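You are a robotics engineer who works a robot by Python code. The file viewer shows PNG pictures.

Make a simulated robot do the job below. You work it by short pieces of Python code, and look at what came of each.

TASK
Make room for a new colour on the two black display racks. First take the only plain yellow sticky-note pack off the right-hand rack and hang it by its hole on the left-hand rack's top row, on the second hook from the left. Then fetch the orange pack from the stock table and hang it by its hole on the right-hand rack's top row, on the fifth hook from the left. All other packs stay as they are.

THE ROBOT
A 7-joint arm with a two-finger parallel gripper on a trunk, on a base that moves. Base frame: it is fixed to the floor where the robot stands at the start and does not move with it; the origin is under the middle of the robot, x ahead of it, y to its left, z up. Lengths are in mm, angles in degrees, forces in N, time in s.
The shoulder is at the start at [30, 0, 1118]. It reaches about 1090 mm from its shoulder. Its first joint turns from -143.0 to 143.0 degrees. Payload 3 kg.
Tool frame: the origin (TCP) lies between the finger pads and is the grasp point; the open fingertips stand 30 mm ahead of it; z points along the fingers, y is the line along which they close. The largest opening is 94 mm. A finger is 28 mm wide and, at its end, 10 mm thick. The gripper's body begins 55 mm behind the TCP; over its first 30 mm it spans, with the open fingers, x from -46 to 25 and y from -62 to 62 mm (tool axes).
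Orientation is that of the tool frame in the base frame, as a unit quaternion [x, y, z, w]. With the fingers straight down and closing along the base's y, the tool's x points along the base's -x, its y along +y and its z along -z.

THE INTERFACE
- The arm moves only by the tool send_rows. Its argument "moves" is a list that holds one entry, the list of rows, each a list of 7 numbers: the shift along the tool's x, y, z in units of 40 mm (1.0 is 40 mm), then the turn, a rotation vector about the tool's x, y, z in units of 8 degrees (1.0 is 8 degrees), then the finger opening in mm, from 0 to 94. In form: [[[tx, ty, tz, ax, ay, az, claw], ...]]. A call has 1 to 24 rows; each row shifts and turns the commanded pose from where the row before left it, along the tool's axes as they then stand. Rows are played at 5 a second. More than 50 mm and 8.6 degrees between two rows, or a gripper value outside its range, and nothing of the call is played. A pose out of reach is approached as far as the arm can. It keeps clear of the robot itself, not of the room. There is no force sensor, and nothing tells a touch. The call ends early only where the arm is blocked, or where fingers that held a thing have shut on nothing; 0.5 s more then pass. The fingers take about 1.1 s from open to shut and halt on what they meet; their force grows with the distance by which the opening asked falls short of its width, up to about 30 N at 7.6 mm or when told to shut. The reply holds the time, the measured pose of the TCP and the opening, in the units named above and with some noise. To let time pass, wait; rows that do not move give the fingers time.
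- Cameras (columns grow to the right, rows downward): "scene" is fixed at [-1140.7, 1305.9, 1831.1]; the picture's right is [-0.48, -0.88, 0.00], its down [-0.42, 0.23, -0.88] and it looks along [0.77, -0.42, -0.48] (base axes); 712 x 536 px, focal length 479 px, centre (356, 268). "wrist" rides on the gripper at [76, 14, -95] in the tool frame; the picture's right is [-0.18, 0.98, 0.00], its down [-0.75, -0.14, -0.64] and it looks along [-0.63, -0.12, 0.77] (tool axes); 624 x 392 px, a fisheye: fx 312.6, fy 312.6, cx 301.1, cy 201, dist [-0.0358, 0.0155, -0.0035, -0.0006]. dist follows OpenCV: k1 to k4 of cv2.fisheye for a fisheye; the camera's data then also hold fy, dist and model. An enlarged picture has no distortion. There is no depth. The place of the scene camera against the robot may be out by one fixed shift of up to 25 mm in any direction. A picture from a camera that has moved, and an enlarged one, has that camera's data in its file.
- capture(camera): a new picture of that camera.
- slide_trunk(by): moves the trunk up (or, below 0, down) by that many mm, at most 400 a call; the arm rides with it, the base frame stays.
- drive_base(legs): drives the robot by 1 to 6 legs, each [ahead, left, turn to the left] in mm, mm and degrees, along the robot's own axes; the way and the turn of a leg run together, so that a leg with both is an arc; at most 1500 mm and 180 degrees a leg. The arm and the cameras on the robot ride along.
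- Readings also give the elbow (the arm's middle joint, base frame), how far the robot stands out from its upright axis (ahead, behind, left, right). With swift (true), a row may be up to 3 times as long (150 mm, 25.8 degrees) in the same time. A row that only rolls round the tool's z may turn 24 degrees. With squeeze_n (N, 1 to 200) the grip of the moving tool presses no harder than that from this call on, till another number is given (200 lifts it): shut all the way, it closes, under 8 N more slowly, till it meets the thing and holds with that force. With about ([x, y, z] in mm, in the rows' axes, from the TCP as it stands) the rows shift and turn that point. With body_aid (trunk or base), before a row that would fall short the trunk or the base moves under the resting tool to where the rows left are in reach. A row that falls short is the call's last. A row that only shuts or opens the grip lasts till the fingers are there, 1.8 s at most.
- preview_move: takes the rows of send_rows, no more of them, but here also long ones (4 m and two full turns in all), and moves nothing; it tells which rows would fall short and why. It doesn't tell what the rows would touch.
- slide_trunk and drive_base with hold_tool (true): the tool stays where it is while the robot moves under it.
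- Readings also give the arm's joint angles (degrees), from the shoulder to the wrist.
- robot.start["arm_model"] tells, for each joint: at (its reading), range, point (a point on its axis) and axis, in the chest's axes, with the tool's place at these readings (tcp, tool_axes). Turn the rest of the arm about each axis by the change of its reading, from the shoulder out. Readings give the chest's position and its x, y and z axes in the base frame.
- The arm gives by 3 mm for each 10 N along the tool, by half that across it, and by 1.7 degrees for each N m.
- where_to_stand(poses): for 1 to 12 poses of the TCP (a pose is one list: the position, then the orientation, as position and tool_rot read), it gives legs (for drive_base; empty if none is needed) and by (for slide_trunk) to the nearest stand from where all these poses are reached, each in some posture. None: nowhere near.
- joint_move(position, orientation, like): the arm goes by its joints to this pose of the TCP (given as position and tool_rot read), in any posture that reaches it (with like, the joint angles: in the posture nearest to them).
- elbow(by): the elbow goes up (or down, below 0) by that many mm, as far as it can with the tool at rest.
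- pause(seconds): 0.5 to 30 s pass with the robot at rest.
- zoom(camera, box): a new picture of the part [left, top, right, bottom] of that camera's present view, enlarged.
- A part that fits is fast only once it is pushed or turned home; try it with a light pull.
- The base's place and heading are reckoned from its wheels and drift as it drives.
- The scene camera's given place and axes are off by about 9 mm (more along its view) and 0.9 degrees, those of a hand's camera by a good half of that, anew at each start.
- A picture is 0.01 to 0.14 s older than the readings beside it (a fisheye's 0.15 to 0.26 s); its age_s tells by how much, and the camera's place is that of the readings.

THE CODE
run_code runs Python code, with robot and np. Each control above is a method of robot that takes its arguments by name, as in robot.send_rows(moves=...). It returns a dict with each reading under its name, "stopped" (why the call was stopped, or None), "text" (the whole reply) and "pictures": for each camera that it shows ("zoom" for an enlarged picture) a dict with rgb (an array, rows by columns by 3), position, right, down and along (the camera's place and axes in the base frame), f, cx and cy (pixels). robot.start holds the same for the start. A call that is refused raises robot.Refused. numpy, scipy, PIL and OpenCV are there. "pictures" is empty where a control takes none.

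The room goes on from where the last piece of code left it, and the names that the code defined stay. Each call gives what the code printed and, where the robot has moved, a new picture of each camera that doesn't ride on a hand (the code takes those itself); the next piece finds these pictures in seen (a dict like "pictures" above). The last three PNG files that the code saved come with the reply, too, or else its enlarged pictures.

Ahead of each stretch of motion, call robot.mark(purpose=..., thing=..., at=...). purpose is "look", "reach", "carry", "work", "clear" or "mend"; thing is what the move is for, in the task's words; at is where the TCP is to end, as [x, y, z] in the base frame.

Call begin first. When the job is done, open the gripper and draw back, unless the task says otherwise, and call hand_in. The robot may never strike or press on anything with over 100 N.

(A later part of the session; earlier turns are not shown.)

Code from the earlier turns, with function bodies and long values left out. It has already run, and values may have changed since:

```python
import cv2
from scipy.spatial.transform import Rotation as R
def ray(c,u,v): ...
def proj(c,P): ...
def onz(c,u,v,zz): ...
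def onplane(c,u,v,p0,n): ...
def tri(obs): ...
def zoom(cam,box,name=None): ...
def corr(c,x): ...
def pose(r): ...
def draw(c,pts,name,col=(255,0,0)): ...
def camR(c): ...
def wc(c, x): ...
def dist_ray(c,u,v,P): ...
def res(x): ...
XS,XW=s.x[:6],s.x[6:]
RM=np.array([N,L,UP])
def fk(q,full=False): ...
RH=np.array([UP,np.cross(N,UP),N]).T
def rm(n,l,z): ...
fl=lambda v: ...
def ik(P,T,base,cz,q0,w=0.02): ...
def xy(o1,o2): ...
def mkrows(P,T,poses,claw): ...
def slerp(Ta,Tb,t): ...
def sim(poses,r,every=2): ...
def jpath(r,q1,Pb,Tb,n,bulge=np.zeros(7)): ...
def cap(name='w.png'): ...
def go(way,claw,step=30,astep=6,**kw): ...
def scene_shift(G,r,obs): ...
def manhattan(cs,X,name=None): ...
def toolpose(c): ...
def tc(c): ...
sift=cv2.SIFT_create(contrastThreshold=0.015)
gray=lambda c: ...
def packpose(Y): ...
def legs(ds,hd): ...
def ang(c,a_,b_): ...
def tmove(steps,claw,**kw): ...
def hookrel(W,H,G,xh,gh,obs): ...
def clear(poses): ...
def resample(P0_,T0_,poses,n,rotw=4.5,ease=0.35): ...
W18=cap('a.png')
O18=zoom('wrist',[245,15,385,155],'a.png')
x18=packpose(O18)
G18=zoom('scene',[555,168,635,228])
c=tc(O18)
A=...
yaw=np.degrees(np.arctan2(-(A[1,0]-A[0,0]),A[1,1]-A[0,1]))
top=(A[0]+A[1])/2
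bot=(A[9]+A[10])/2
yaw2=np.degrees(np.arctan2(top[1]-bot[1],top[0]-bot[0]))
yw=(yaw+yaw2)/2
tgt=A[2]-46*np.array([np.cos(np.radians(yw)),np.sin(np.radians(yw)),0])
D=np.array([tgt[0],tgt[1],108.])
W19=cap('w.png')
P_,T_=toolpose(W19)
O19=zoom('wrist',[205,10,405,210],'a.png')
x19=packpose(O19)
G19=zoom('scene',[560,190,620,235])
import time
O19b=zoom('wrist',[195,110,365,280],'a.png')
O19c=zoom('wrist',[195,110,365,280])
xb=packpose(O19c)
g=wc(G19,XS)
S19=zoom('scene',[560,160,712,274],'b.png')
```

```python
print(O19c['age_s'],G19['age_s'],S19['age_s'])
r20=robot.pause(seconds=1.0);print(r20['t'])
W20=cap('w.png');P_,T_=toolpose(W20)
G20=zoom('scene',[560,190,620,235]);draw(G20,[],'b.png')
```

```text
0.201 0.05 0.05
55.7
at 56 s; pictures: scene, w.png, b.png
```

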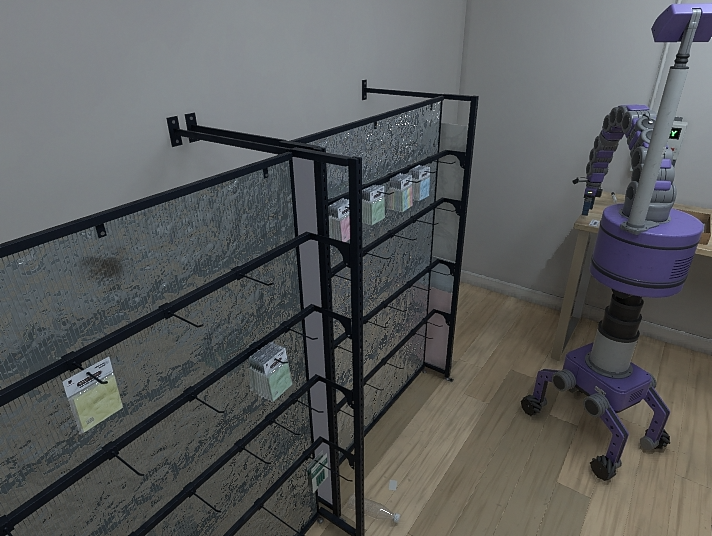

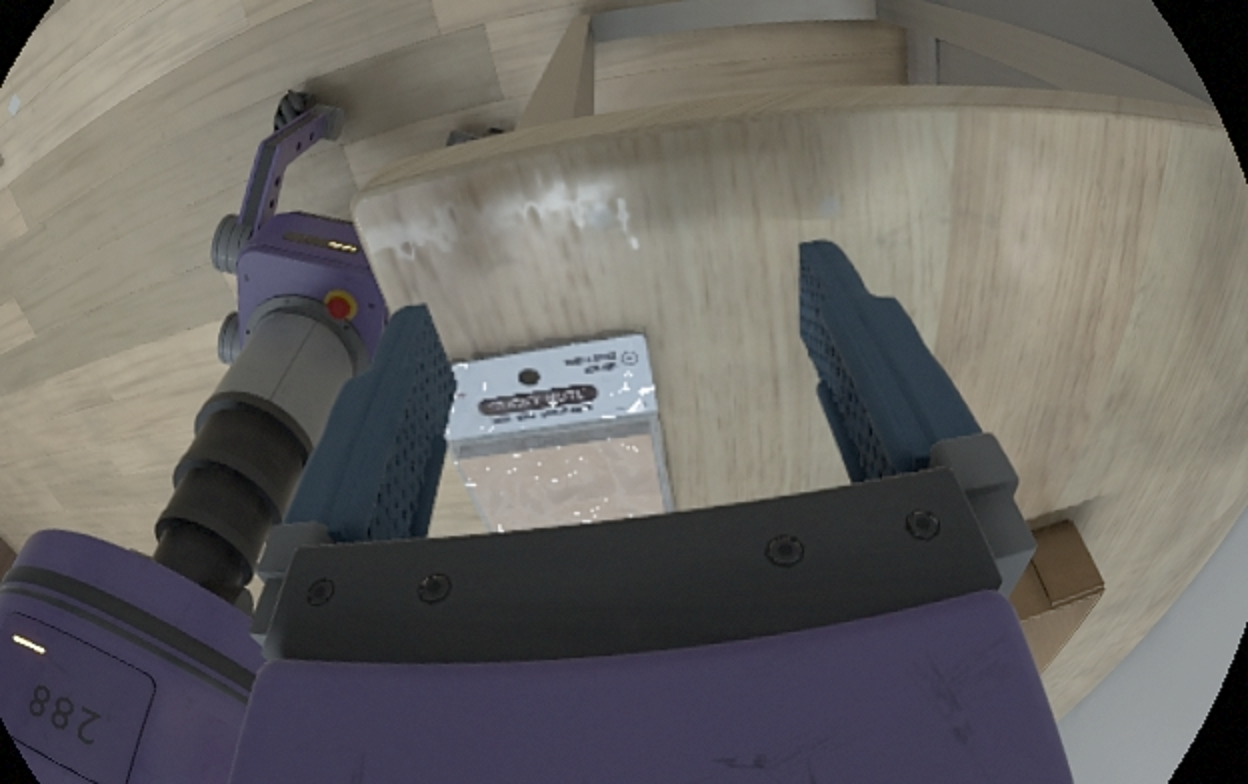

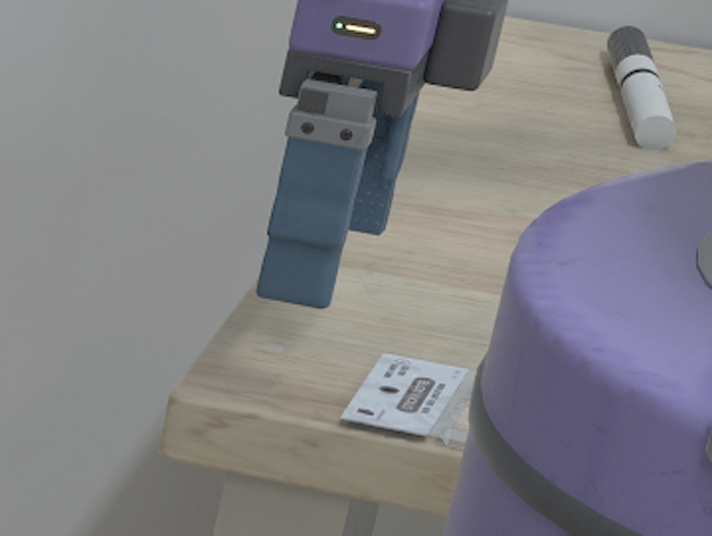

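```python
O20=zoom('wrist',[205,140,345,280],'a.png');x20=packpose(O20)
g=wc(G20,XS);e=np.mean([dist_ray(g,u,v,P_+T_@np.array(q)) for u,v,q in[(258,295,(13,-55,30)),(328,308,(-13,-55,30)),(384,235,(-13,47,30))]],axis=0);g['position']=g['position']+e;print(RM@e)
for k,a_,b_ in[('hole',(528/2,377/2),(389,389)),('TR',(642/2,334/2),(384,353)),('spot',(828/2,204/2),(272,348))]:
    Q,e=tri([(wc(W20,XW),)+a_,(g,)+b_]);print(k,RM@Q,e,T_.T@(Q-P_))
Q,e=tri([(wc(W20,XW),828/2,204/2),(wc(W18,XW),782/2,146/2)]);print('spot ww',RM@Q,e,T_.T@(Q-P_))
c=tc(W20)
print('table corner',onz(c,356/2,208/2,73),onz(c,385/2,305/2,73),'box',onz(c,1100/2,585/2,15),RM@onz(wc(W18,XW),630/2,487/2,877),RM@onz(wc(W18,XW),1005/2,421/2,877))
```

```text
hole in tool [-42.88 -37.67  67.81] turn [-1.28 -0.13 -2.82] 70 2 0.28
[ 0.24  1.47 -4.03]
hole [-119.65 -832.57  884.1 ] [0.3, 0.3] [-41.68 -37.55  65.92]
TR [-109.69 -873.77  884.22] [0.0, 0.0] [-31.01   3.47  65.82]
spot [ -69.47 -938.37  860.15] [14.1, 14.1] [10.3  67.34 89.96]
spot ww [ -71.76 -935.52  888.16] [0.3, 0.3] [ 8.01 64.54 61.95]
table corner [ 29.93 -77.3   73.  ] [ -6.69 -80.75  73.  ] box [-181.59  220.92   15.  ] [-290.89 -830.72  877.  ] [ -283.38 -1105.87   877.  ]
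at 56 s; pictures: a.png
```

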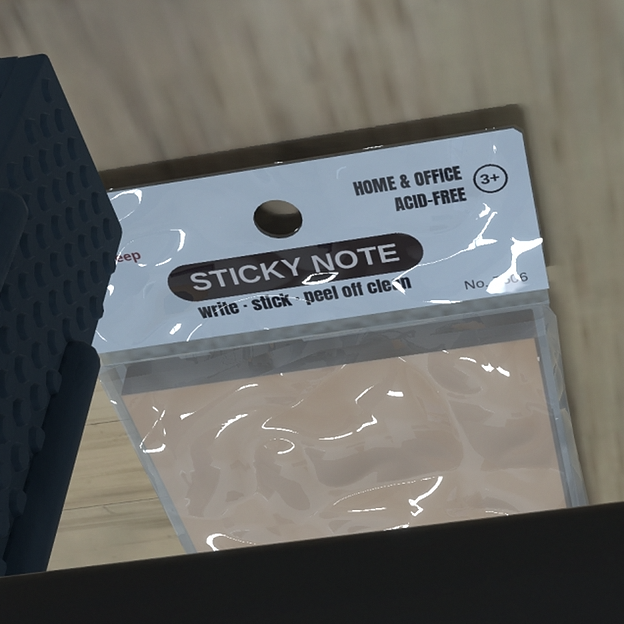

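```python
c=tc(O20);A=np.array([onz(c,u,v,66.5) for u,v in[(105,191),(518,127),(278,219)]]);yw=np.degrees(np.arctan2(-(A[1,0]-A[0,0]),A[1,1]-A[0,1]));print(A,yw)
TB20=zoom('wrist',[300,140,400,240])
assert abs(yw)<3
tgt=A[2]-46*np.array([np.cos(np.radians(yw)),np.sin(np.radians(yw)),0])
D=np.array([tgt[0],tgt[1],14.]);print(D)
robot.mark(purpose='reach',thing='orange pack',at=fl(P_+T_@np.array([tgt[0],tgt[1],41.])))
r21=tmove([list(D*k)+[0,0,yw*k] for k in(.15,.25,.27,.22,.11)],94)
W21=cap('w.png');P_,T_=toolpose(W21);print(RM@P_)
O21=zoom('wrist',[185,15,415,245],'a.png');x21=packpose(O21);print('hole',RM@(P_+T_@x21[:3]))
```

```text
[[-31.7  -63.06  66.5 ]
 [-31.72   3.7   66.5 ]
 [-42.27 -37.28  66.5 ]] 0.01927819041801884
[-88.27 -37.3   14.  ]
stopped None t 57.0 at [-166.64 -831.14  937.1 ] grip 94.1 q [38.9, 17.6, -0.2, 27.4, 1.3, 5.8, 112.2]
[-166.68 -831.39  935.85]
hole in tool [42.49  1.54 55.79] turn [-1.97 -1.89 -2.28] 119 7 0.19
hole [-124.05 -833.65  880.2 ]
at 57 s; pictures: scene, w.png, a.png
```

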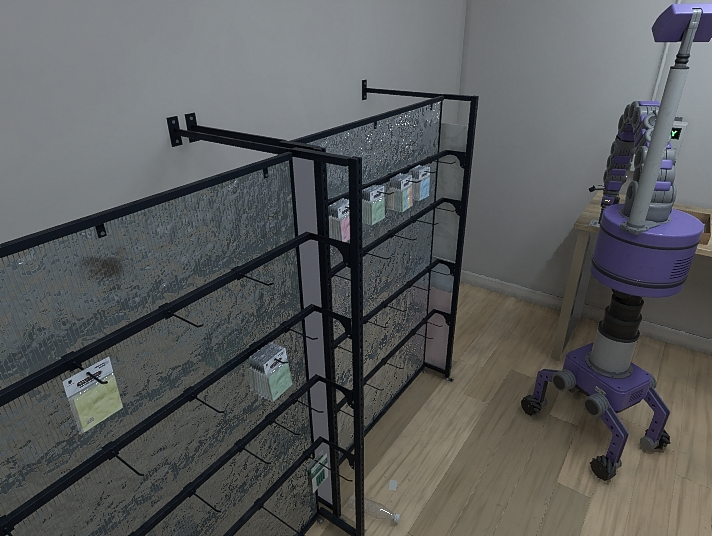

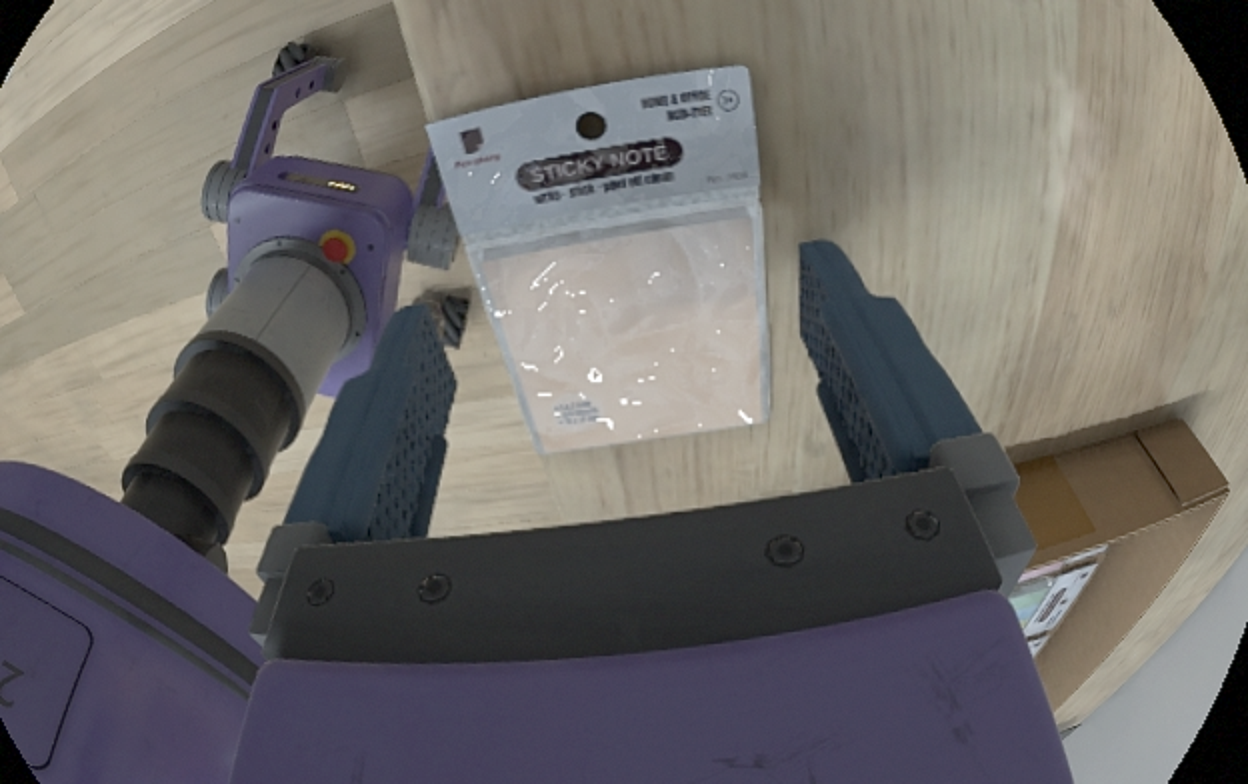

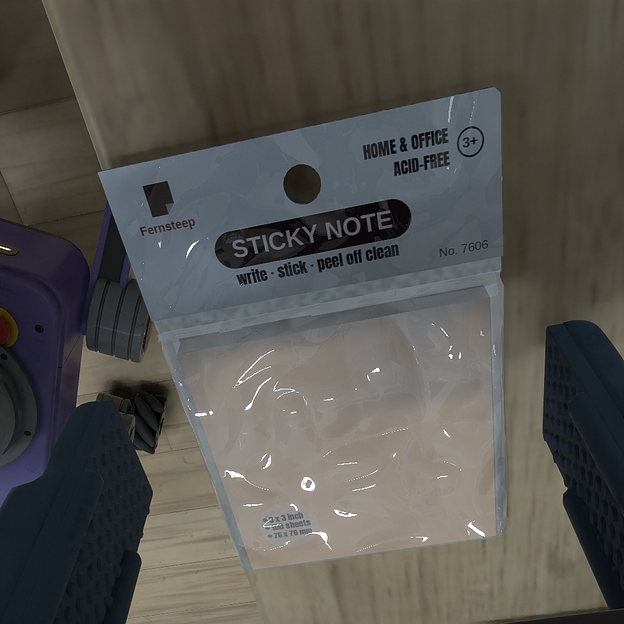

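```python
for k,a_,b_ in[('hole',(278,219),(302,184)),('3+',(490,179),(470,142)),('padTR',(535,337),(488,293)),('padTL',(123,394),(179,352))]:
    Q,e=tri([(wc(O20,XW),)+a_,(wc(O21,XW),)+b_]);print(k,RM@Q,e,T_.T@(Q-P_))
def matchtri(A_,B_,ratio=.75):
    cl=cv2.createCLAHE(3,(4,4));ka,da=sift.detectAndCompute(cl.apply(gray(A_)),None);kb,db=sift.detectAndCompute(cl.apply(gray(B_)),None);out=[]
    for a,b in cv2.BFMatcher().knnMatch(da,db,k=2):
        if a.distance<ratio*b.distance:
            Q,e=tri([(wc(A_,XW),)+ka[a.queryIdx].pt,(wc(B_,XW),)+kb[a.trainIdx].pt])
            if e[0]<1.2: out.append(T_.T@(Q-P_))
    return np.array(out)
Q=matchtri(O20,O21);print(len(Q),np.percentile(Q[:,2],[10,50,90]))
c=tc(O21)
for zz in(52,55):
    A=np.array([onz(c,u,v,zz+dz) for u,v,dz in[(98,171,0),(500,86,0),(302,184,0),(158,330,0),(503,256,0),(179,352,-5),(488,293,-5),(254,568,-5),(495,536,-5),(245,571,0),(506,533,0)]]);print(A)
E21=zoom('wrist',[335,70,425,160]);draw(E21,[],'a.png')
```

```text
hole [-124.07 -832.44  878.95] [1.1, 1.1] [42.43  0.32 57.05]
3+ [-123.1  -868.52  879.13] [1.1, 1.1] [44.02 36.38 56.87]
padTR [-154.63 -870.3   883.83] [0.7, 0.7] [12.54 38.7  52.07]
padTL [-155.2  -794.24  881.98] [1.2, 1.2] [ 10.67 -37.34  53.91]
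34 [56.31 56.95 57.31]
[[ 53.53 -39.39  52.  ]
 [ 53.39  42.74  52.  ]
 [ 43.21   1.7   52.  ]
 [ 17.58 -38.79  52.  ]
 [ 20.19  42.81  52.  ]
 [ 13.4  -34.07  47.  ]
 [ 14.44  38.42  47.  ]
 [-59.57 -33.95  47.  ]
 [-59.72  38.29  47.  ]
 [-65.05 -38.62  52.  ]
 [-63.81  42.42  52.  ]]
[[ 52.98 -40.4   55.  ]
 [ 52.84  43.33  55.  ]
 [ 42.46   1.49  55.  ]
 [ 16.34 -39.78  55.  ]
 [ 18.99  43.39  55.  ]
 [ 12.03 -35.    50.  ]
 [ 13.1   38.93  50.  ]
 [-62.4  -34.88  50.  ]
 [-62.55  38.81  50.  ]
 [-67.89 -39.61  55.  ]
 [-66.63  42.99  55.  ]]
at 57 s; pictures: a.png
```

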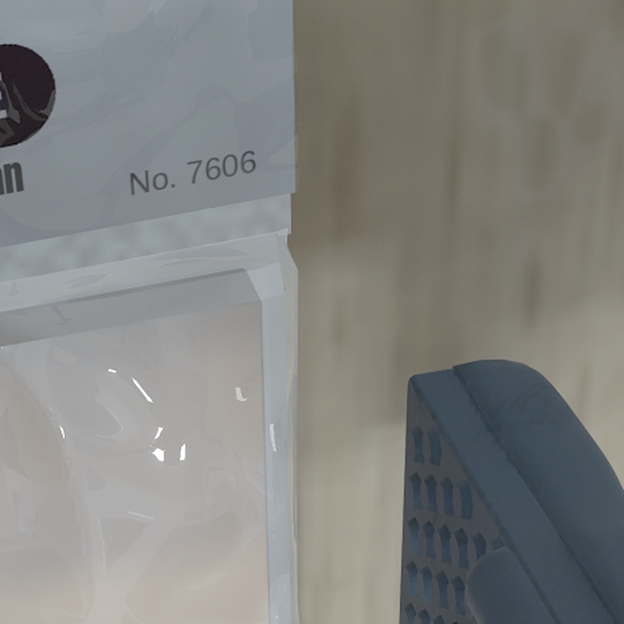

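```python
r22=tmove([(-3,1.0,8),(-1.5,0.3,9),(0,0,7),(0,0,3.5),(0,0,1.8)],94)
W22=cap('w.png');P_,T_=toolpose(W22);print(RM@P_)
O22=zoom('wrist',[180,25,420,265],'a.png');x22=packpose(O22);print('hole',RM@(P_+T_@x22[:3]))
E22=zoom('wrist',[360,100,450,190]);draw(E22,[],'b.png')
```

```text
stopped None t 58.1 at [-170.05 -832.31  909.9 ] grip 94.0 q [39.5, 18.9, -0.4, 27.2, 1.4, 4.8, 111.8]
[-172.6  -830.92  909.92]
hole in tool [48.71  0.55 30.29] turn [-2.31 -1.33 -2.39] 177 10 0.17
hole [-123.9  -832.44  879.65]
at 58 s; pictures: scene, w.png, a.png, b.png
```

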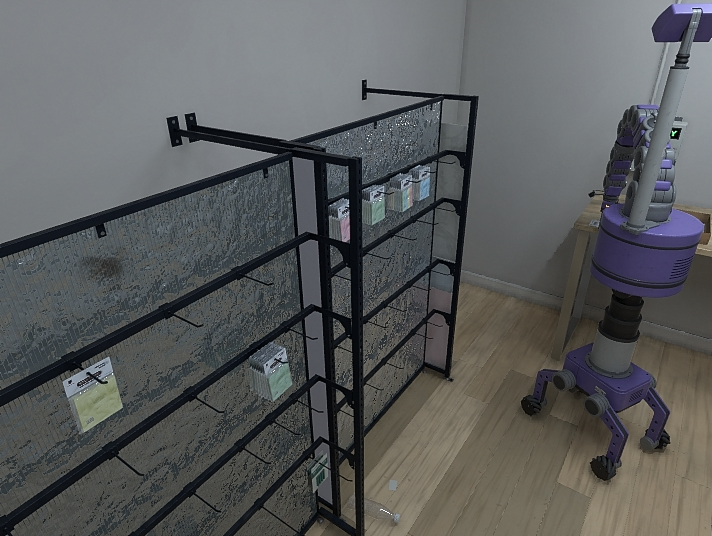

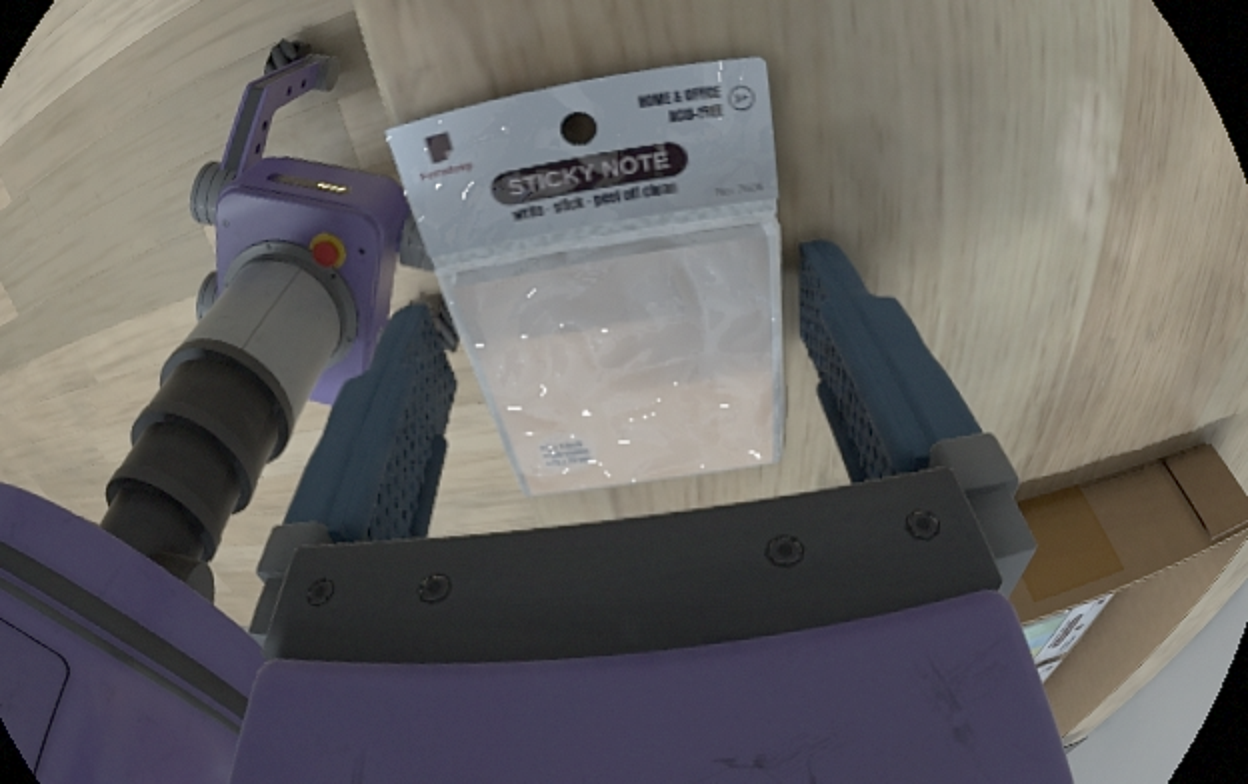

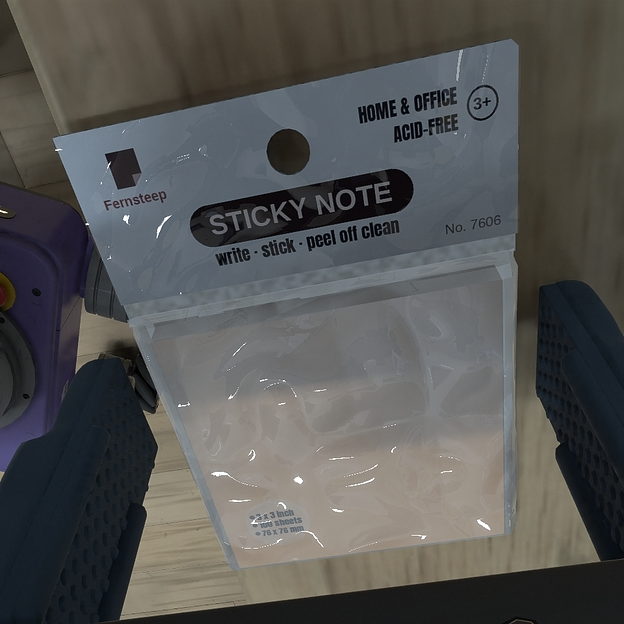

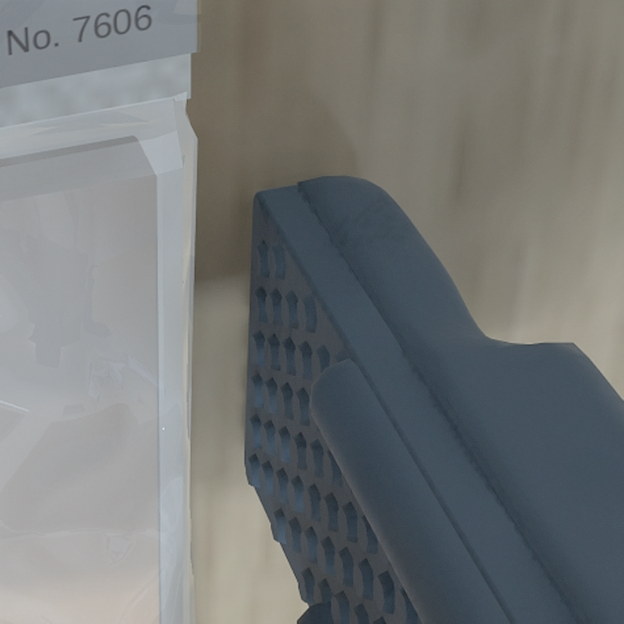

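```python
P21,T21=toolpose(W21)
print(R.from_matrix(T21.T@T_).as_rotvec(degrees=True),R.from_matrix(pose(r21)[1].T@pose(r22)[1]).as_rotvec(degrees=True),T21.T@(P_-P21))
for dz in(0,5):
    print(onz(tc(E21),320,240,55.8+dz),onz(tc(E22),220,277,30.3+dz))
print(onz(tc(E22),245,480,30),onz(tc(E22),256,194,30))
O22b=zoom('wrist',[180,25,420,265]);packpose(O22b);print(r21['chest position'],r22['chest position'])
```

```text
[-0.25 -0.17  0.01] [-0.06 -0.25  0.11] [-6.01 -0.37 25.91]
[14.02 45.63 55.8 ] [ 5.49 44.47 30.3 ]
[11.88 46.67 60.8 ] [ 2.63 45.67 35.3 ]
[-15.26  46.85  30.  ] [12.59 47.14 30.  ]
hole in tool [48.71  0.56 30.31] turn [-2.18 -1.31 -2.36] 180 12 0.17
[-149.9, -512.3, 1202.8] [-150.0, -512.1, 1202.9]
at 58 s; pictures: 169_zoom.png
```

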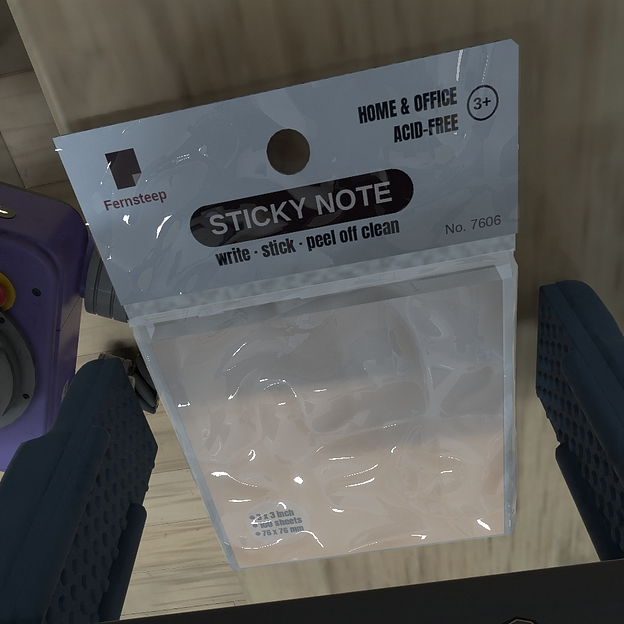

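```python
r23=tmove([(0,0,-1.0),(0,0,0),(0,0,0),(0,0,0)],60,squeeze_n=24)
W23=cap(None);P_,T_=toolpose(W23);print(RM@P_)
O23=zoom('wrist',[180,25,420,265],'a.png');x23=packpose(O23);print('hole',RM@(P_+T_@x23[:3]))
```

```text
stopped None t 59.1 at [-170.14 -831.82  910.  ] grip 83.2 q [39.5, 18.9, -0.3, 27.1, 1.5, 4.9, 111.7]
[-172.84 -830.72  909.8 ]
hole in tool [48.45  0.25 28.47] turn [-1.92 -1.18 -2.2 ] 164 7 0.14
hole [-124.37 -831.88  881.39]
at 59 s; pictures: scene, a.png
```

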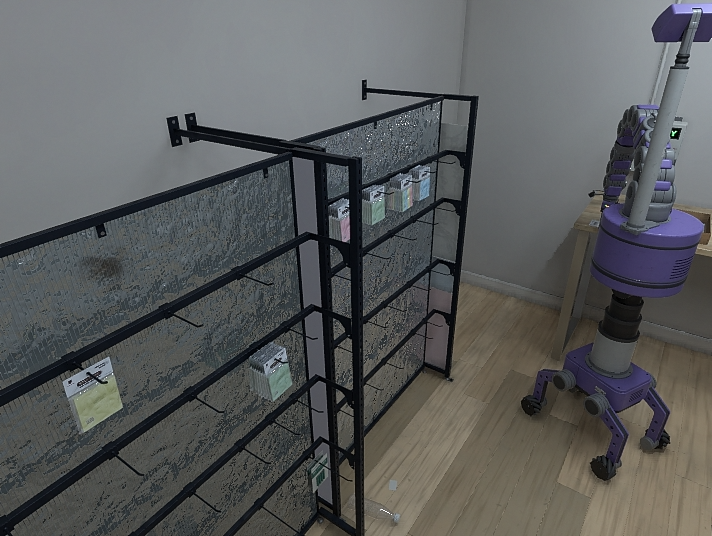

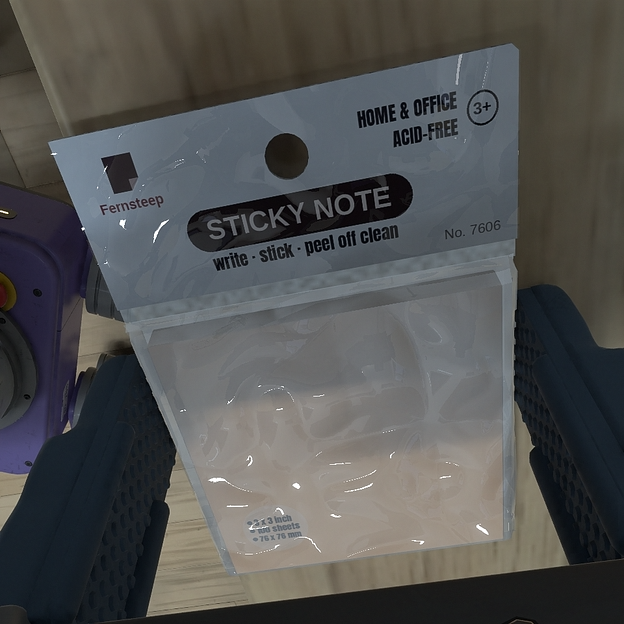

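```python
robot.mark(purpose='carry',thing='orange pack',at=fl(rm(402,-152,1228)))
r24=tmove([(0,0,-6),(1,0,-14),(6,0,-22),(12,-3,-24),(12,-5,-14)],60)
W24=cap(None);P_,T_=toolpose(W24);print(RM@P_)
O24=zoom('wrist',[180,25,420,265],'a.png');x24=packpose(O24)
ch=np.array(r24['chest position']);hd=r24['robot x, y, heading'][2]
Pb=rm(225,-150,1235)
q1,e=ik(Pb,RH,[ch[0],ch[1],hd],ch[2],np.array([-72,14,12,30,25,-28,156.]));print(q1,e)
rr=dict(r24);rr['position']=P_;rr['tool_rot']=R.from_matrix(T_).as_quat()
cands={}
for bulge in([0,-5,0,3,0,3,0],[0,-6,0,4,0,2,0],[0,-6,0,3,0,5,0],[0,-5,0,4,0,0,0]):
    poses=resample(P_,T_,jpath(rr,q1,Pb,RH,48,bulge),24,rotw=4)
    rows=mkrows(P_,T_,poses,60);a_=np.array(rows);print(bulge,clear(poses[:-4]),min(P[2] for P,T in poses),np.linalg.norm(a_[:,:3],axis=1).max()*40,np.linalg.norm(a_[:,3:6],axis=1).max()*8)
    sim(poses,rr,4);cands[tuple(bulge)]=rows
    print(robot.preview_move(moves=[rows])['text'])
```

```text
stopped None t 60.7 at [-139.83 -825.35  987.6 ] grip 83.1 q [35.5, 15.3, 0.2, 27.3, -0.5, 8.3, 116.7]
[-139.34 -823.42  987.97]
hole in tool [48.45  0.25 28.5 ] turn [-1.81 -1.22 -2.18] 168 8 0.14
[-67.6   20.73  10.47  19.66  23.43 -19.36 156.98] 0.007202988769438719
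[0, -5, 0, 3, 0, 3, 0] 295.230736869879 994.8187373896014 40.34774611286583 4.943653785357731
[ -41.51 -775.88 1042.87] [ 0.17 -0.12 -0.98] [ 24.13  20.56   0.24  19.49   7.55   9.8  117.54] 0.0
[  73.92 -682.09 1104.35] [ 0.43 -0.17 -0.88] [  3.76  18.32   8.6   22.2   14.46   3.47 110.65] 0.0
[ 166.14 -561.01 1156.98] [ 0.67 -0.14 -0.72] [-21.47  16.49  18.52  22.76   8.51  -1.75 117.46] 0.0
[ 227.9  -419.24 1199.69] [ 0.86 -0.08 -0.51] [-43.84  15.96  22.19  22.11   5.08  -7.16 130.74] 0.0
[ 247.72 -264.67 1227.4 ] [ 0.97 -0.02 -0.24] [-64.83  17.41  22.55  20.46   7.77 -13.41 143.44] 0.0
[ 225. -150. 1235.] [ 1. -0.  0.] [-80.09  19.82  21.92  18.45  13.23 -18.52 151.49] 0.0
every row is in reach
[0, -6, 0, 4, 0, 2, 0] 286.85273217937294 995.6544146575213 40.05841353841839 4.730569342120711
[ -48.12 -774.1  1049.79] [ 0.17 -0.13 -0.98] [ 24.31  20.18   0.51  20.1    7.29   9.17 117.07] 0.0
[  61.09 -680.45 1118.53] [ 0.44 -0.19 -0.88] [  3.69  17.54   9.46  23.19  11.8    2.42 111.62] 0.0
[ 151.32 -561.5  1175.5 ] [ 0.69 -0.16 -0.71] [-19.75  15.64  17.68  24.     6.95  -2.99 119.25] 0.0
[ 215.76 -421.62 1218.03] [ 0.87 -0.08 -0.49] [-41.73  15.29  20.81  23.29   5.27  -8.32 131.64] 0.0
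[ 242.08 -266.68 1238.55] [ 0.97 -0.03 -0.23] [-62.99  17.11  21.05  21.18   8.77 -14.11 144.16] 0.0
[ 225. -150. 1235.] [ 1. -0.  0.] [-78.22  20.01  20.22  18.69  14.73 -18.72 152.38] 0.0
every row is in reach
[0, -6, 0, 3, 0, 5, 0] 296.4291397915382 995.790929600576 40.84755780495682 5.328451738187668
[ -45.68 -771.79 1049.53] [ 0.16 -0.09 -0.98] [ 24.27  20.19   0.2   19.62   7.33  10.53 117.66] 0.0
[  66.14 -674.96 1114.78] [ 0.41 -0.13 -0.9 ] [  5.88  17.66   6.7   22.49  15.85   4.84 111.06] 0.0
[ 157.94 -553.93 1167.92] [ 0.65 -0.1  -0.76] [-18.94  15.87  17.06  23.24  12.36  -0.37 114.58] 0.0
[ 222.92 -413.97 1209.19] [ 0.84 -0.04 -0.55] [-42.9   15.17  22.4   22.35   7.16  -5.69 127.6 ] 0.0
[ 247.54 -261.52 1232.92] [ 0.96 -0.   -0.27] [-65.18  16.79  23.36  20.44   7.6  -12.41 142.  ] 0.0
[ 225. -150. 1235.] [ 1. -0. -0.] [-81.23  19.69  22.95  18.29  12.32 -18.38 150.94] 0.0
every row is in reach
[0, -5, 0, 4, 0, 0, 0] 287.3542155102884 994.692783692351 40.31562165738215 4.794148498052125
[ -44.37 -778.32 1043.53] [ 0.19 -0.15 -0.97] [ 24.16  20.54   0.59  19.96   7.47   8.45 116.9 ] 0.0
[  68.13 -687.79 1109.33] [ 0.47 -0.23 -0.85] [  1.6   18.12  11.08  22.84   9.51   1.2  112.53] 0.0
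[ 158.62 -568.6  1166.07] [ 0.71 -0.2  -0.67] [-21.25  16.37  18.02  23.65   4.09  -4.47 122.5 ] 0.0
[ 220.   -426.63 1209.61] [ 0.88 -0.12 -0.45] [-42.02  16.18  20.02  23.14   4.27  -9.89 134.45] 0.0
[ 242.03 -269.47 1233.32] [ 0.98 -0.05 -0.2 ] [-62.26  17.76  19.85  21.23   9.42 -15.12 145.69] 0.0
[ 225. -150. 1235.] [ 1.  0. -0.] [-76.7   20.15  18.84  18.87  15.96 -18.86 153.09] 0.0
every row is in reach
at 61 s; pictures: scene, a.png
```

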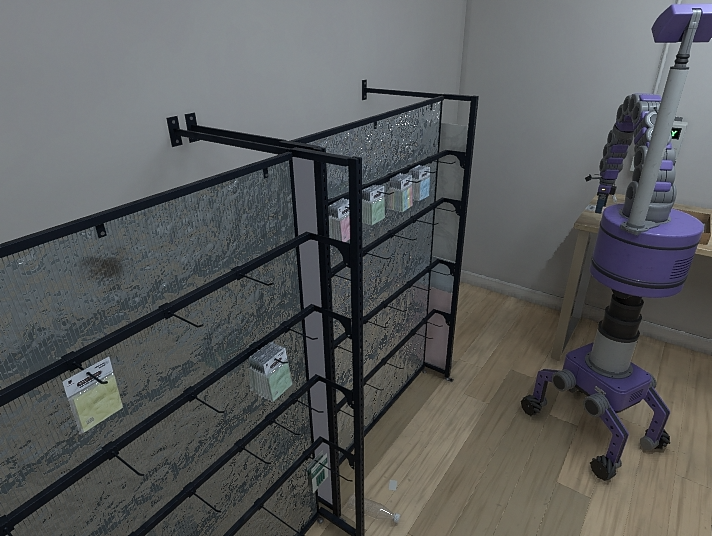

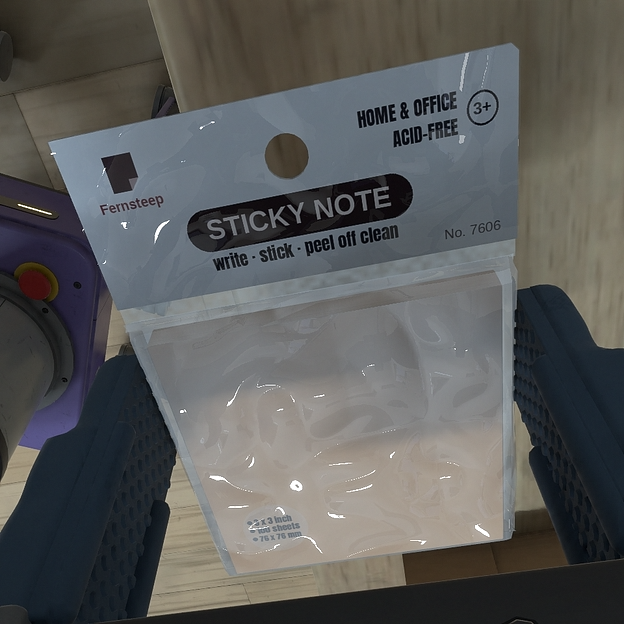

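```python
Pb=rm(205,-151,1238);RH2=R.from_euler('z',-0.55,degrees=True).as_matrix()@RH
q1,e=ik(Pb,RH2,[ch[0],ch[1],hd],ch[2],np.array([-72,14,12,30,25,-28,156.]))
poses=resample(P_,T_,jpath(rr,q1,Pb,RH2,48,[0,-6,0,4,0,2,0]),24,rotw=4)
rows=mkrows(P_,T_,poses,60);pv=robot.preview_move(moves=[rows])['text'];print(clear(poses),pv)
assert 'every row' in pv and clear(poses)<282
r25=robot.send_rows(moves=[rows]);print(r25['text'])
W25=cap('w.png');P_,T_=toolpose(W25);print(RM@P_,RM@R.from_matrix(T_@RH2.T).as_rotvec(degrees=True))
O25=zoom('wrist',[180,25,420,265]);x25=packpose(O25)
H25=zoom('wrist',[258,2,338,82]);draw(H25,[],'a.png')
G25=zoom('scene',[420,140,510,208]);draw(G25,[],'b.png')
```

```text
270.8205613969581 every row is in reach
t: 66.6
position: [249.7, -41.4, 1239.3]
tool_rot: [0.69, 0.163, 0.687, -0.163]
gripper_width: 83.1
joint angles: [-72.4, 10.7, 17.4, 35.4, 21.1, -33.4, 152.9]
elbow: [66.4, -250.8, 1444.9]
joints allow a turn about the tool's z of: [40.0, -80.0]
trunk travel left (down, up): [-209.0, 181.0]
robot x, y, heading: [-153.3, -510.9, -1.7]
stands out: [440.0, 298.0, 542.0, 264.0]
chest position: [-150.8, -507.8, 1201.0]
chest axes: [[0.9996, -0.0294, -0.0013], [0.0294, 0.9996, -0.0032], [0.0014, 0.0031, 1.0]]
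[ 203.6  -150.7  1237.88] [ 0.12  0.15 -0.12]
hole in tool [48.54  0.26 28.56] turn [-1.78 -1.22 -2.16] 203 16 0.15
at 67 s; pictures: scene, w.png, a.png, b.png
```

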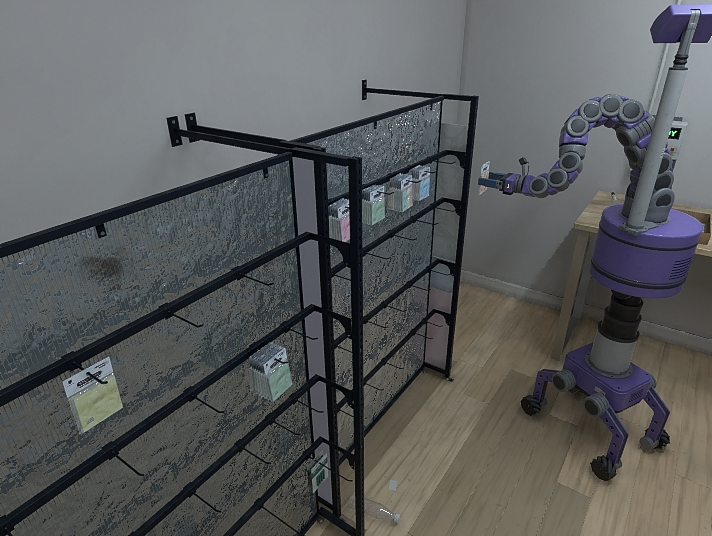

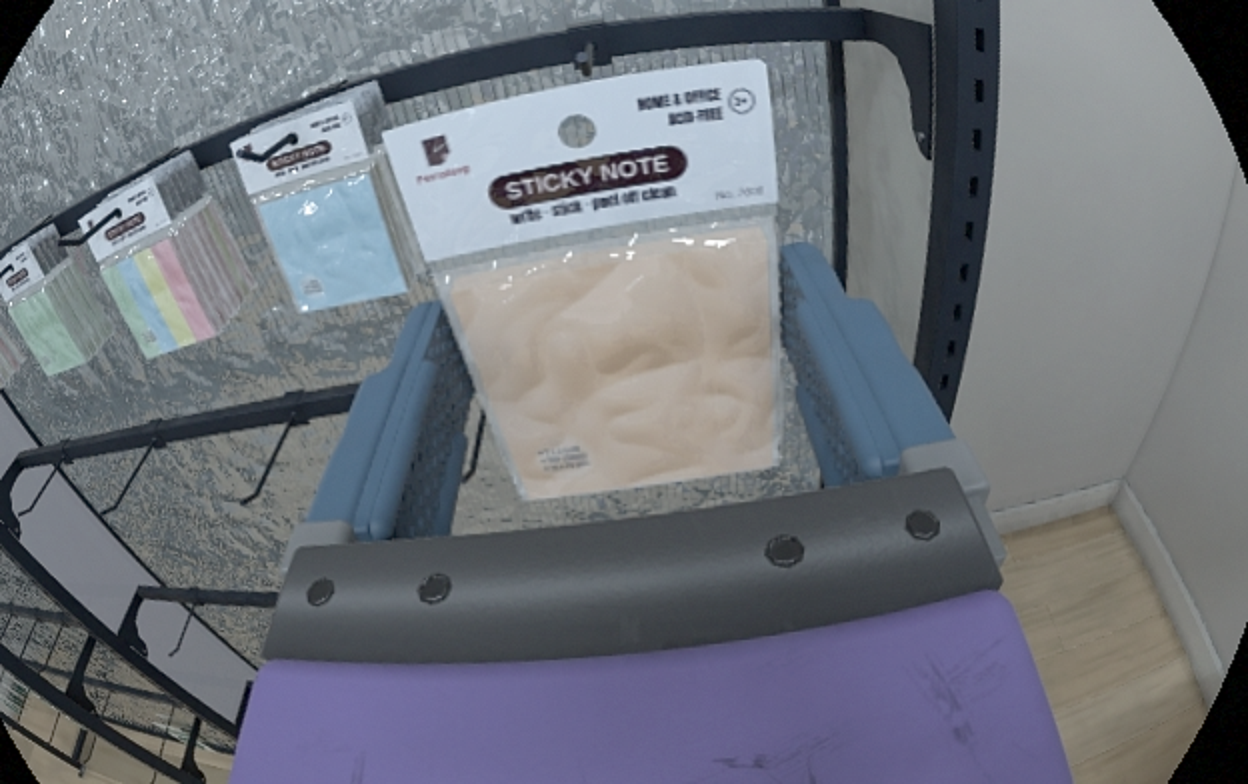

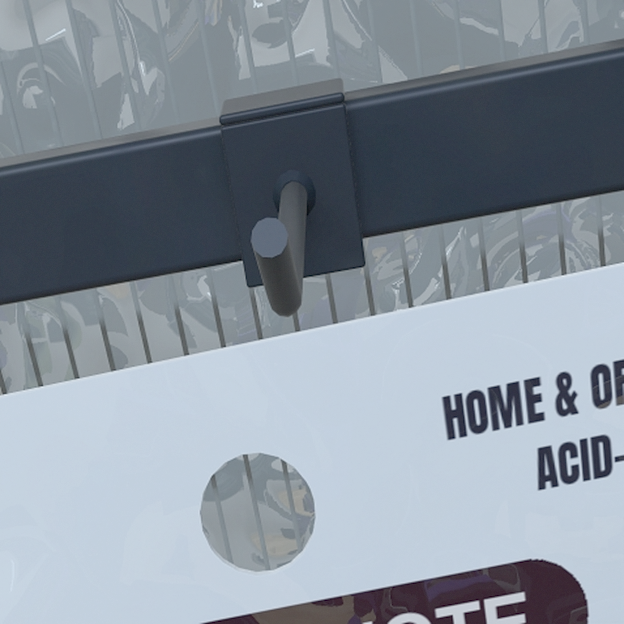

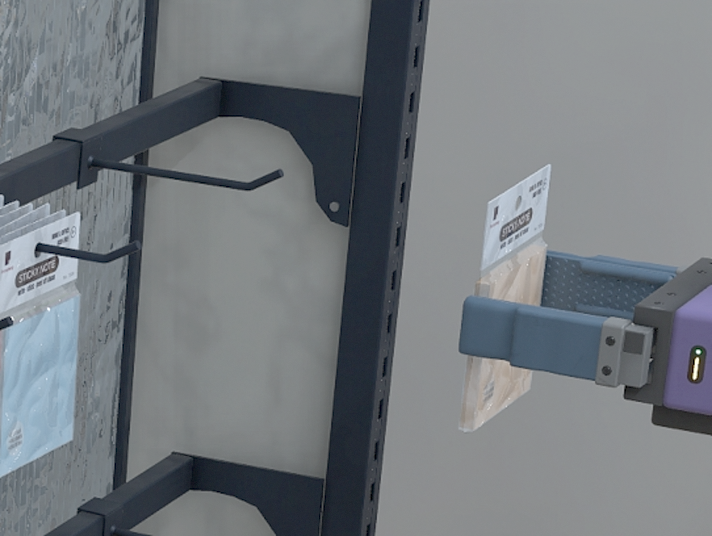

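```python
print(onz(tc(H25),257.5,512,28.5))
o,g=hookrel(W25,H25,G25,x25,(518,202),[('tip',(269,237),(280,174)),('root',(294,193),(91,162)),('bend',(286,300),(248,186))])
D=o['tip']+np.array([-0.8,0.3,0])-25*np.array([-0.2536,-0.0937,1]);print(D);assert 85<D[2]<115
r26=tmove([D*k for k in(.16,.26,.27,.2,.11)],60)
W26=cap(None);print(RM@toolpose(W26)[0])
H26=zoom('wrist',[250,12,330,92]);draw(H26,[],'a.png')
G26=zoom('scene',[420,145,490,198]);draw(G26,[],'b.png')
```

```text
[48.49  0.2  28.5 ]
tip [ 360.19 -148.69 1282.99] [2.3, 2.3] from hole [ -3.03  -4.2  127.88]
root [ 468.69 -148.76 1273.11] [3.3, 3.3] from hole [-12.63  -5.39 236.39]
bend [ 377.39 -148.67 1273.37] [1.8, 1.8] from hole [-12.6  -4.4 145.1]
[  2.51  -1.55 102.88]
stopped None t 68.1 at [ 308.6  -152.75 1241.5 ] grip 83.1 q [-69.9, 13.6, 15.7, 29.3, 18.4, -27.0, 152.6]
[ 308.74 -152.74 1240.28]
at 68 s; pictures: scene, a.png, b.png
```

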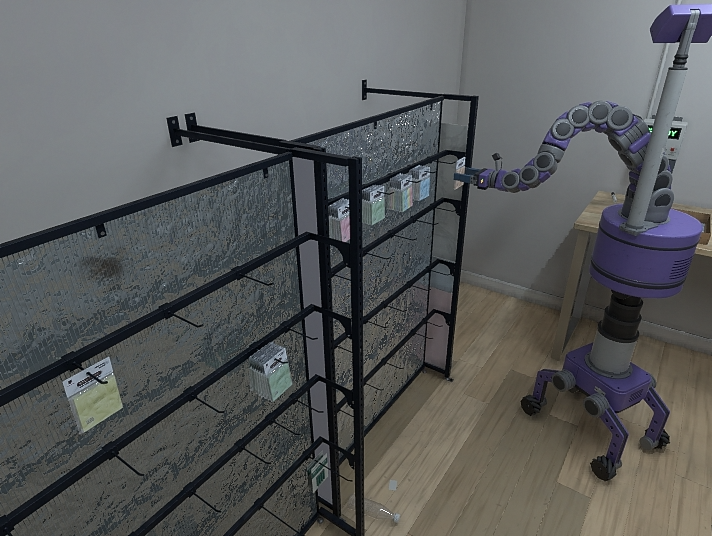

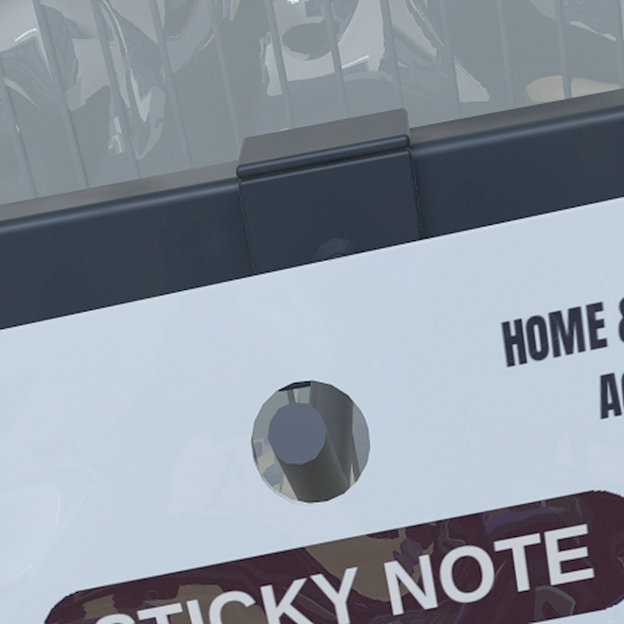

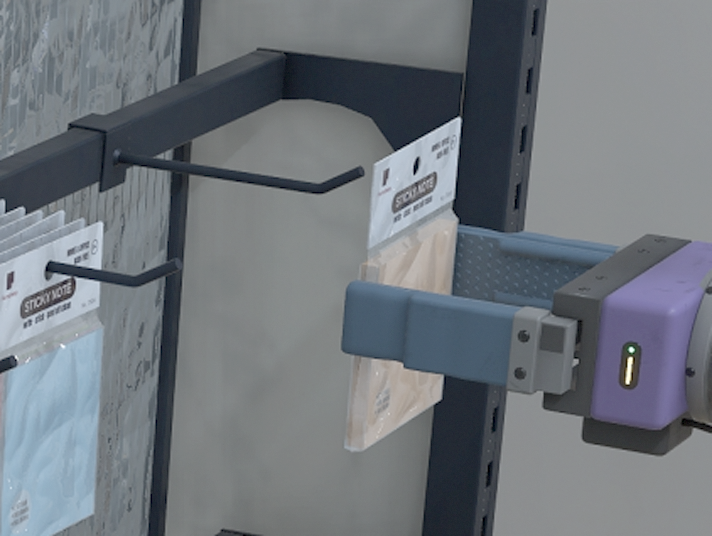

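```python
o,g=hookrel(W26,H26,G26,x25,(416,165),[('tip',(297,433),(360,172))])
D=o['tip']-np.array([-1.6,0,4.]);print(D);assert 14<D[2]<24
r27=tmove([D*k for k in(.4,.38,.22)],60)
W27=cap(None);print(RM@toolpose(W27)[0])
H27=zoom('wrist',[250,12,330,92]);draw(H27,[],'a.png')
G27=zoom('scene',[420,145,490,198]);draw(G27,[],'b.png')
```

```text
tip [ 360.  -150.5 1283.3] [0.4, 0.4] from hole [-5.4  -3.15 22.56]
[-3.8  -3.15 18.56]
stopped None t 69.3 at [ 325.67 -146.23 1235.8 ] grip 83.1 q [-70.7, 14.4, 15.8, 27.9, 18.3, -25.9, 152.5]
[ 325.69 -147.59 1236.15]
at 69 s; pictures: scene, a.png, b.png
```

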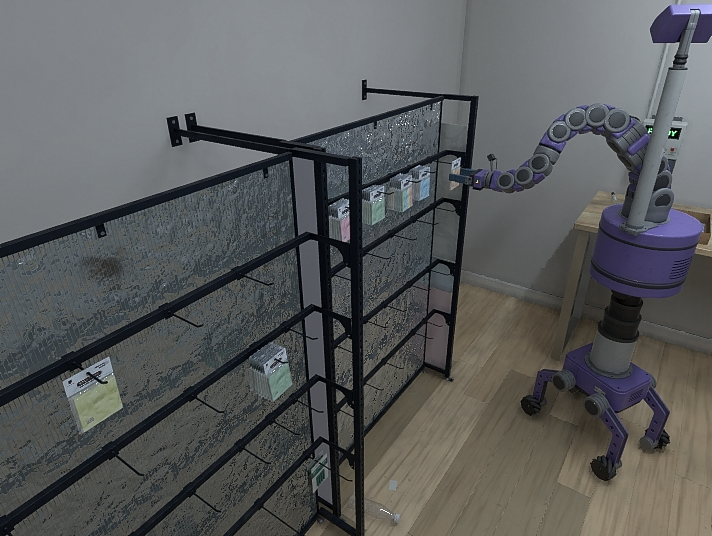

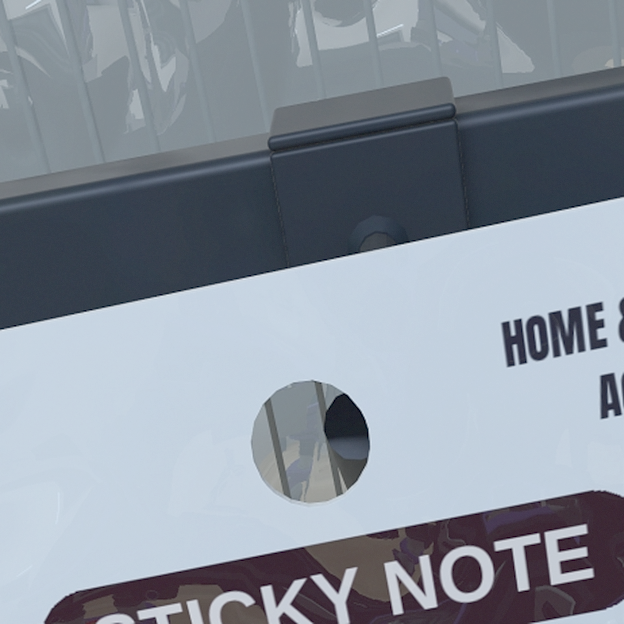

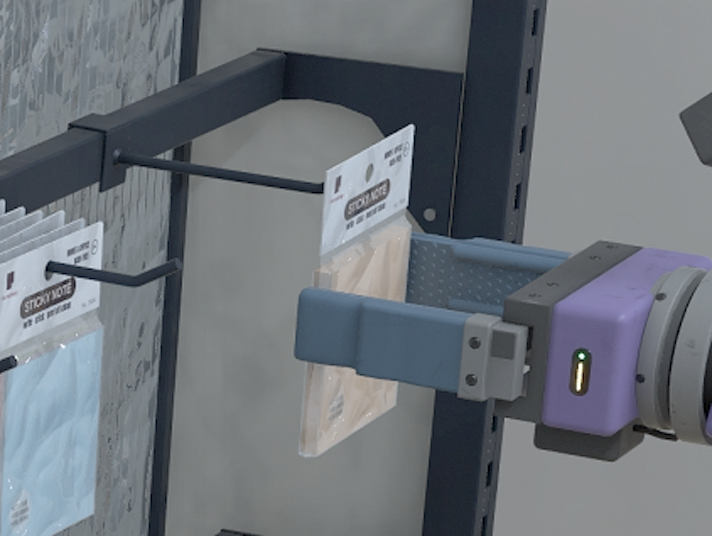

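```python
t=onz(tc(H27),356,425,28.5+5.6)-x25[:3];print(t)
r28=tmove([(0.2,t[1]*0.55,1.0),(0.1,t[1]*0.4,0.8)],60)
W28=cap(None);print(RM@toolpose(W28)[0])
H28=zoom('wrist',[250,12,330,92]);draw(H28,[],'a.png')
```

```text
[-1.05  2.84  5.54]
stopped None t 70.0 at [ 327.49 -151.67 1237.5 ] grip 83.1 q [-70.1, 14.4, 15.8, 27.9, 17.9, -25.9, 152.5]
[ 328.34 -149.9  1236.97]
at 70 s; pictures: scene, a.png
```

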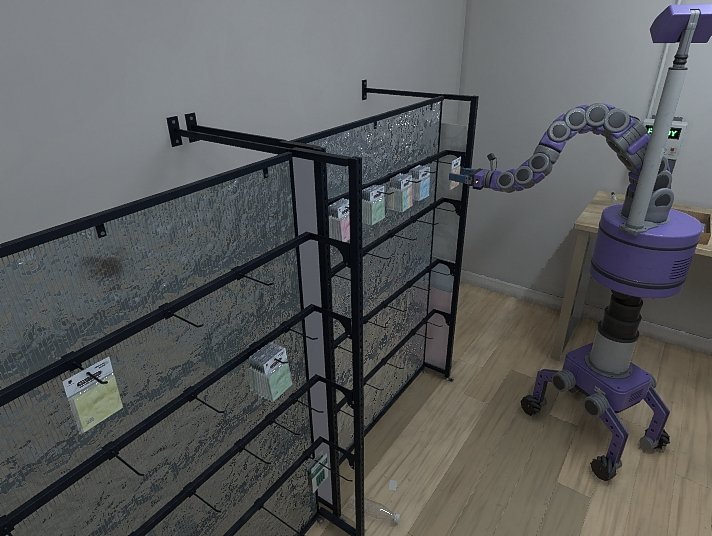

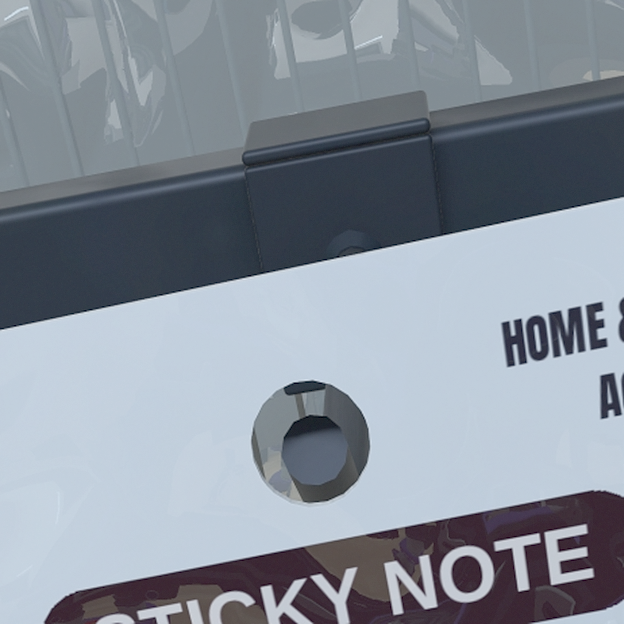

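```python
t=onz(tc(H28),315,450,28.5+3)-x25[:3];print(t)
r29=tmove([(t[0],t[1],3),(-1.5,0,3),(-1.65,0,3),(-1.1,0,2)],60)
W29=cap(None);print(RM@toolpose(W29)[0])
H29=zoom('wrist',[250,12,330,92]);draw(H29,[],'a.png')
G29=zoom('scene',[420,145,490,198]);draw(G29,[],'b.png')
x29=packpose(zoom('wrist',[180,25,420,265]))
```

```text
[-1.46 -0.12  2.94]
stopped None t 71.2 at [ 338.5  -151.03 1232.7 ] grip 83.1 q [-70.1, 15.0, 15.9, 27.2, 17.3, -25.4, 153.0]
[ 336.74 -150.55 1231.65]
hole in tool [48.53  0.27 28.57] turn [-1.76 -1.19 -2.14] 206 14 0.13
at 71 s; pictures: scene, a.png, b.png
```

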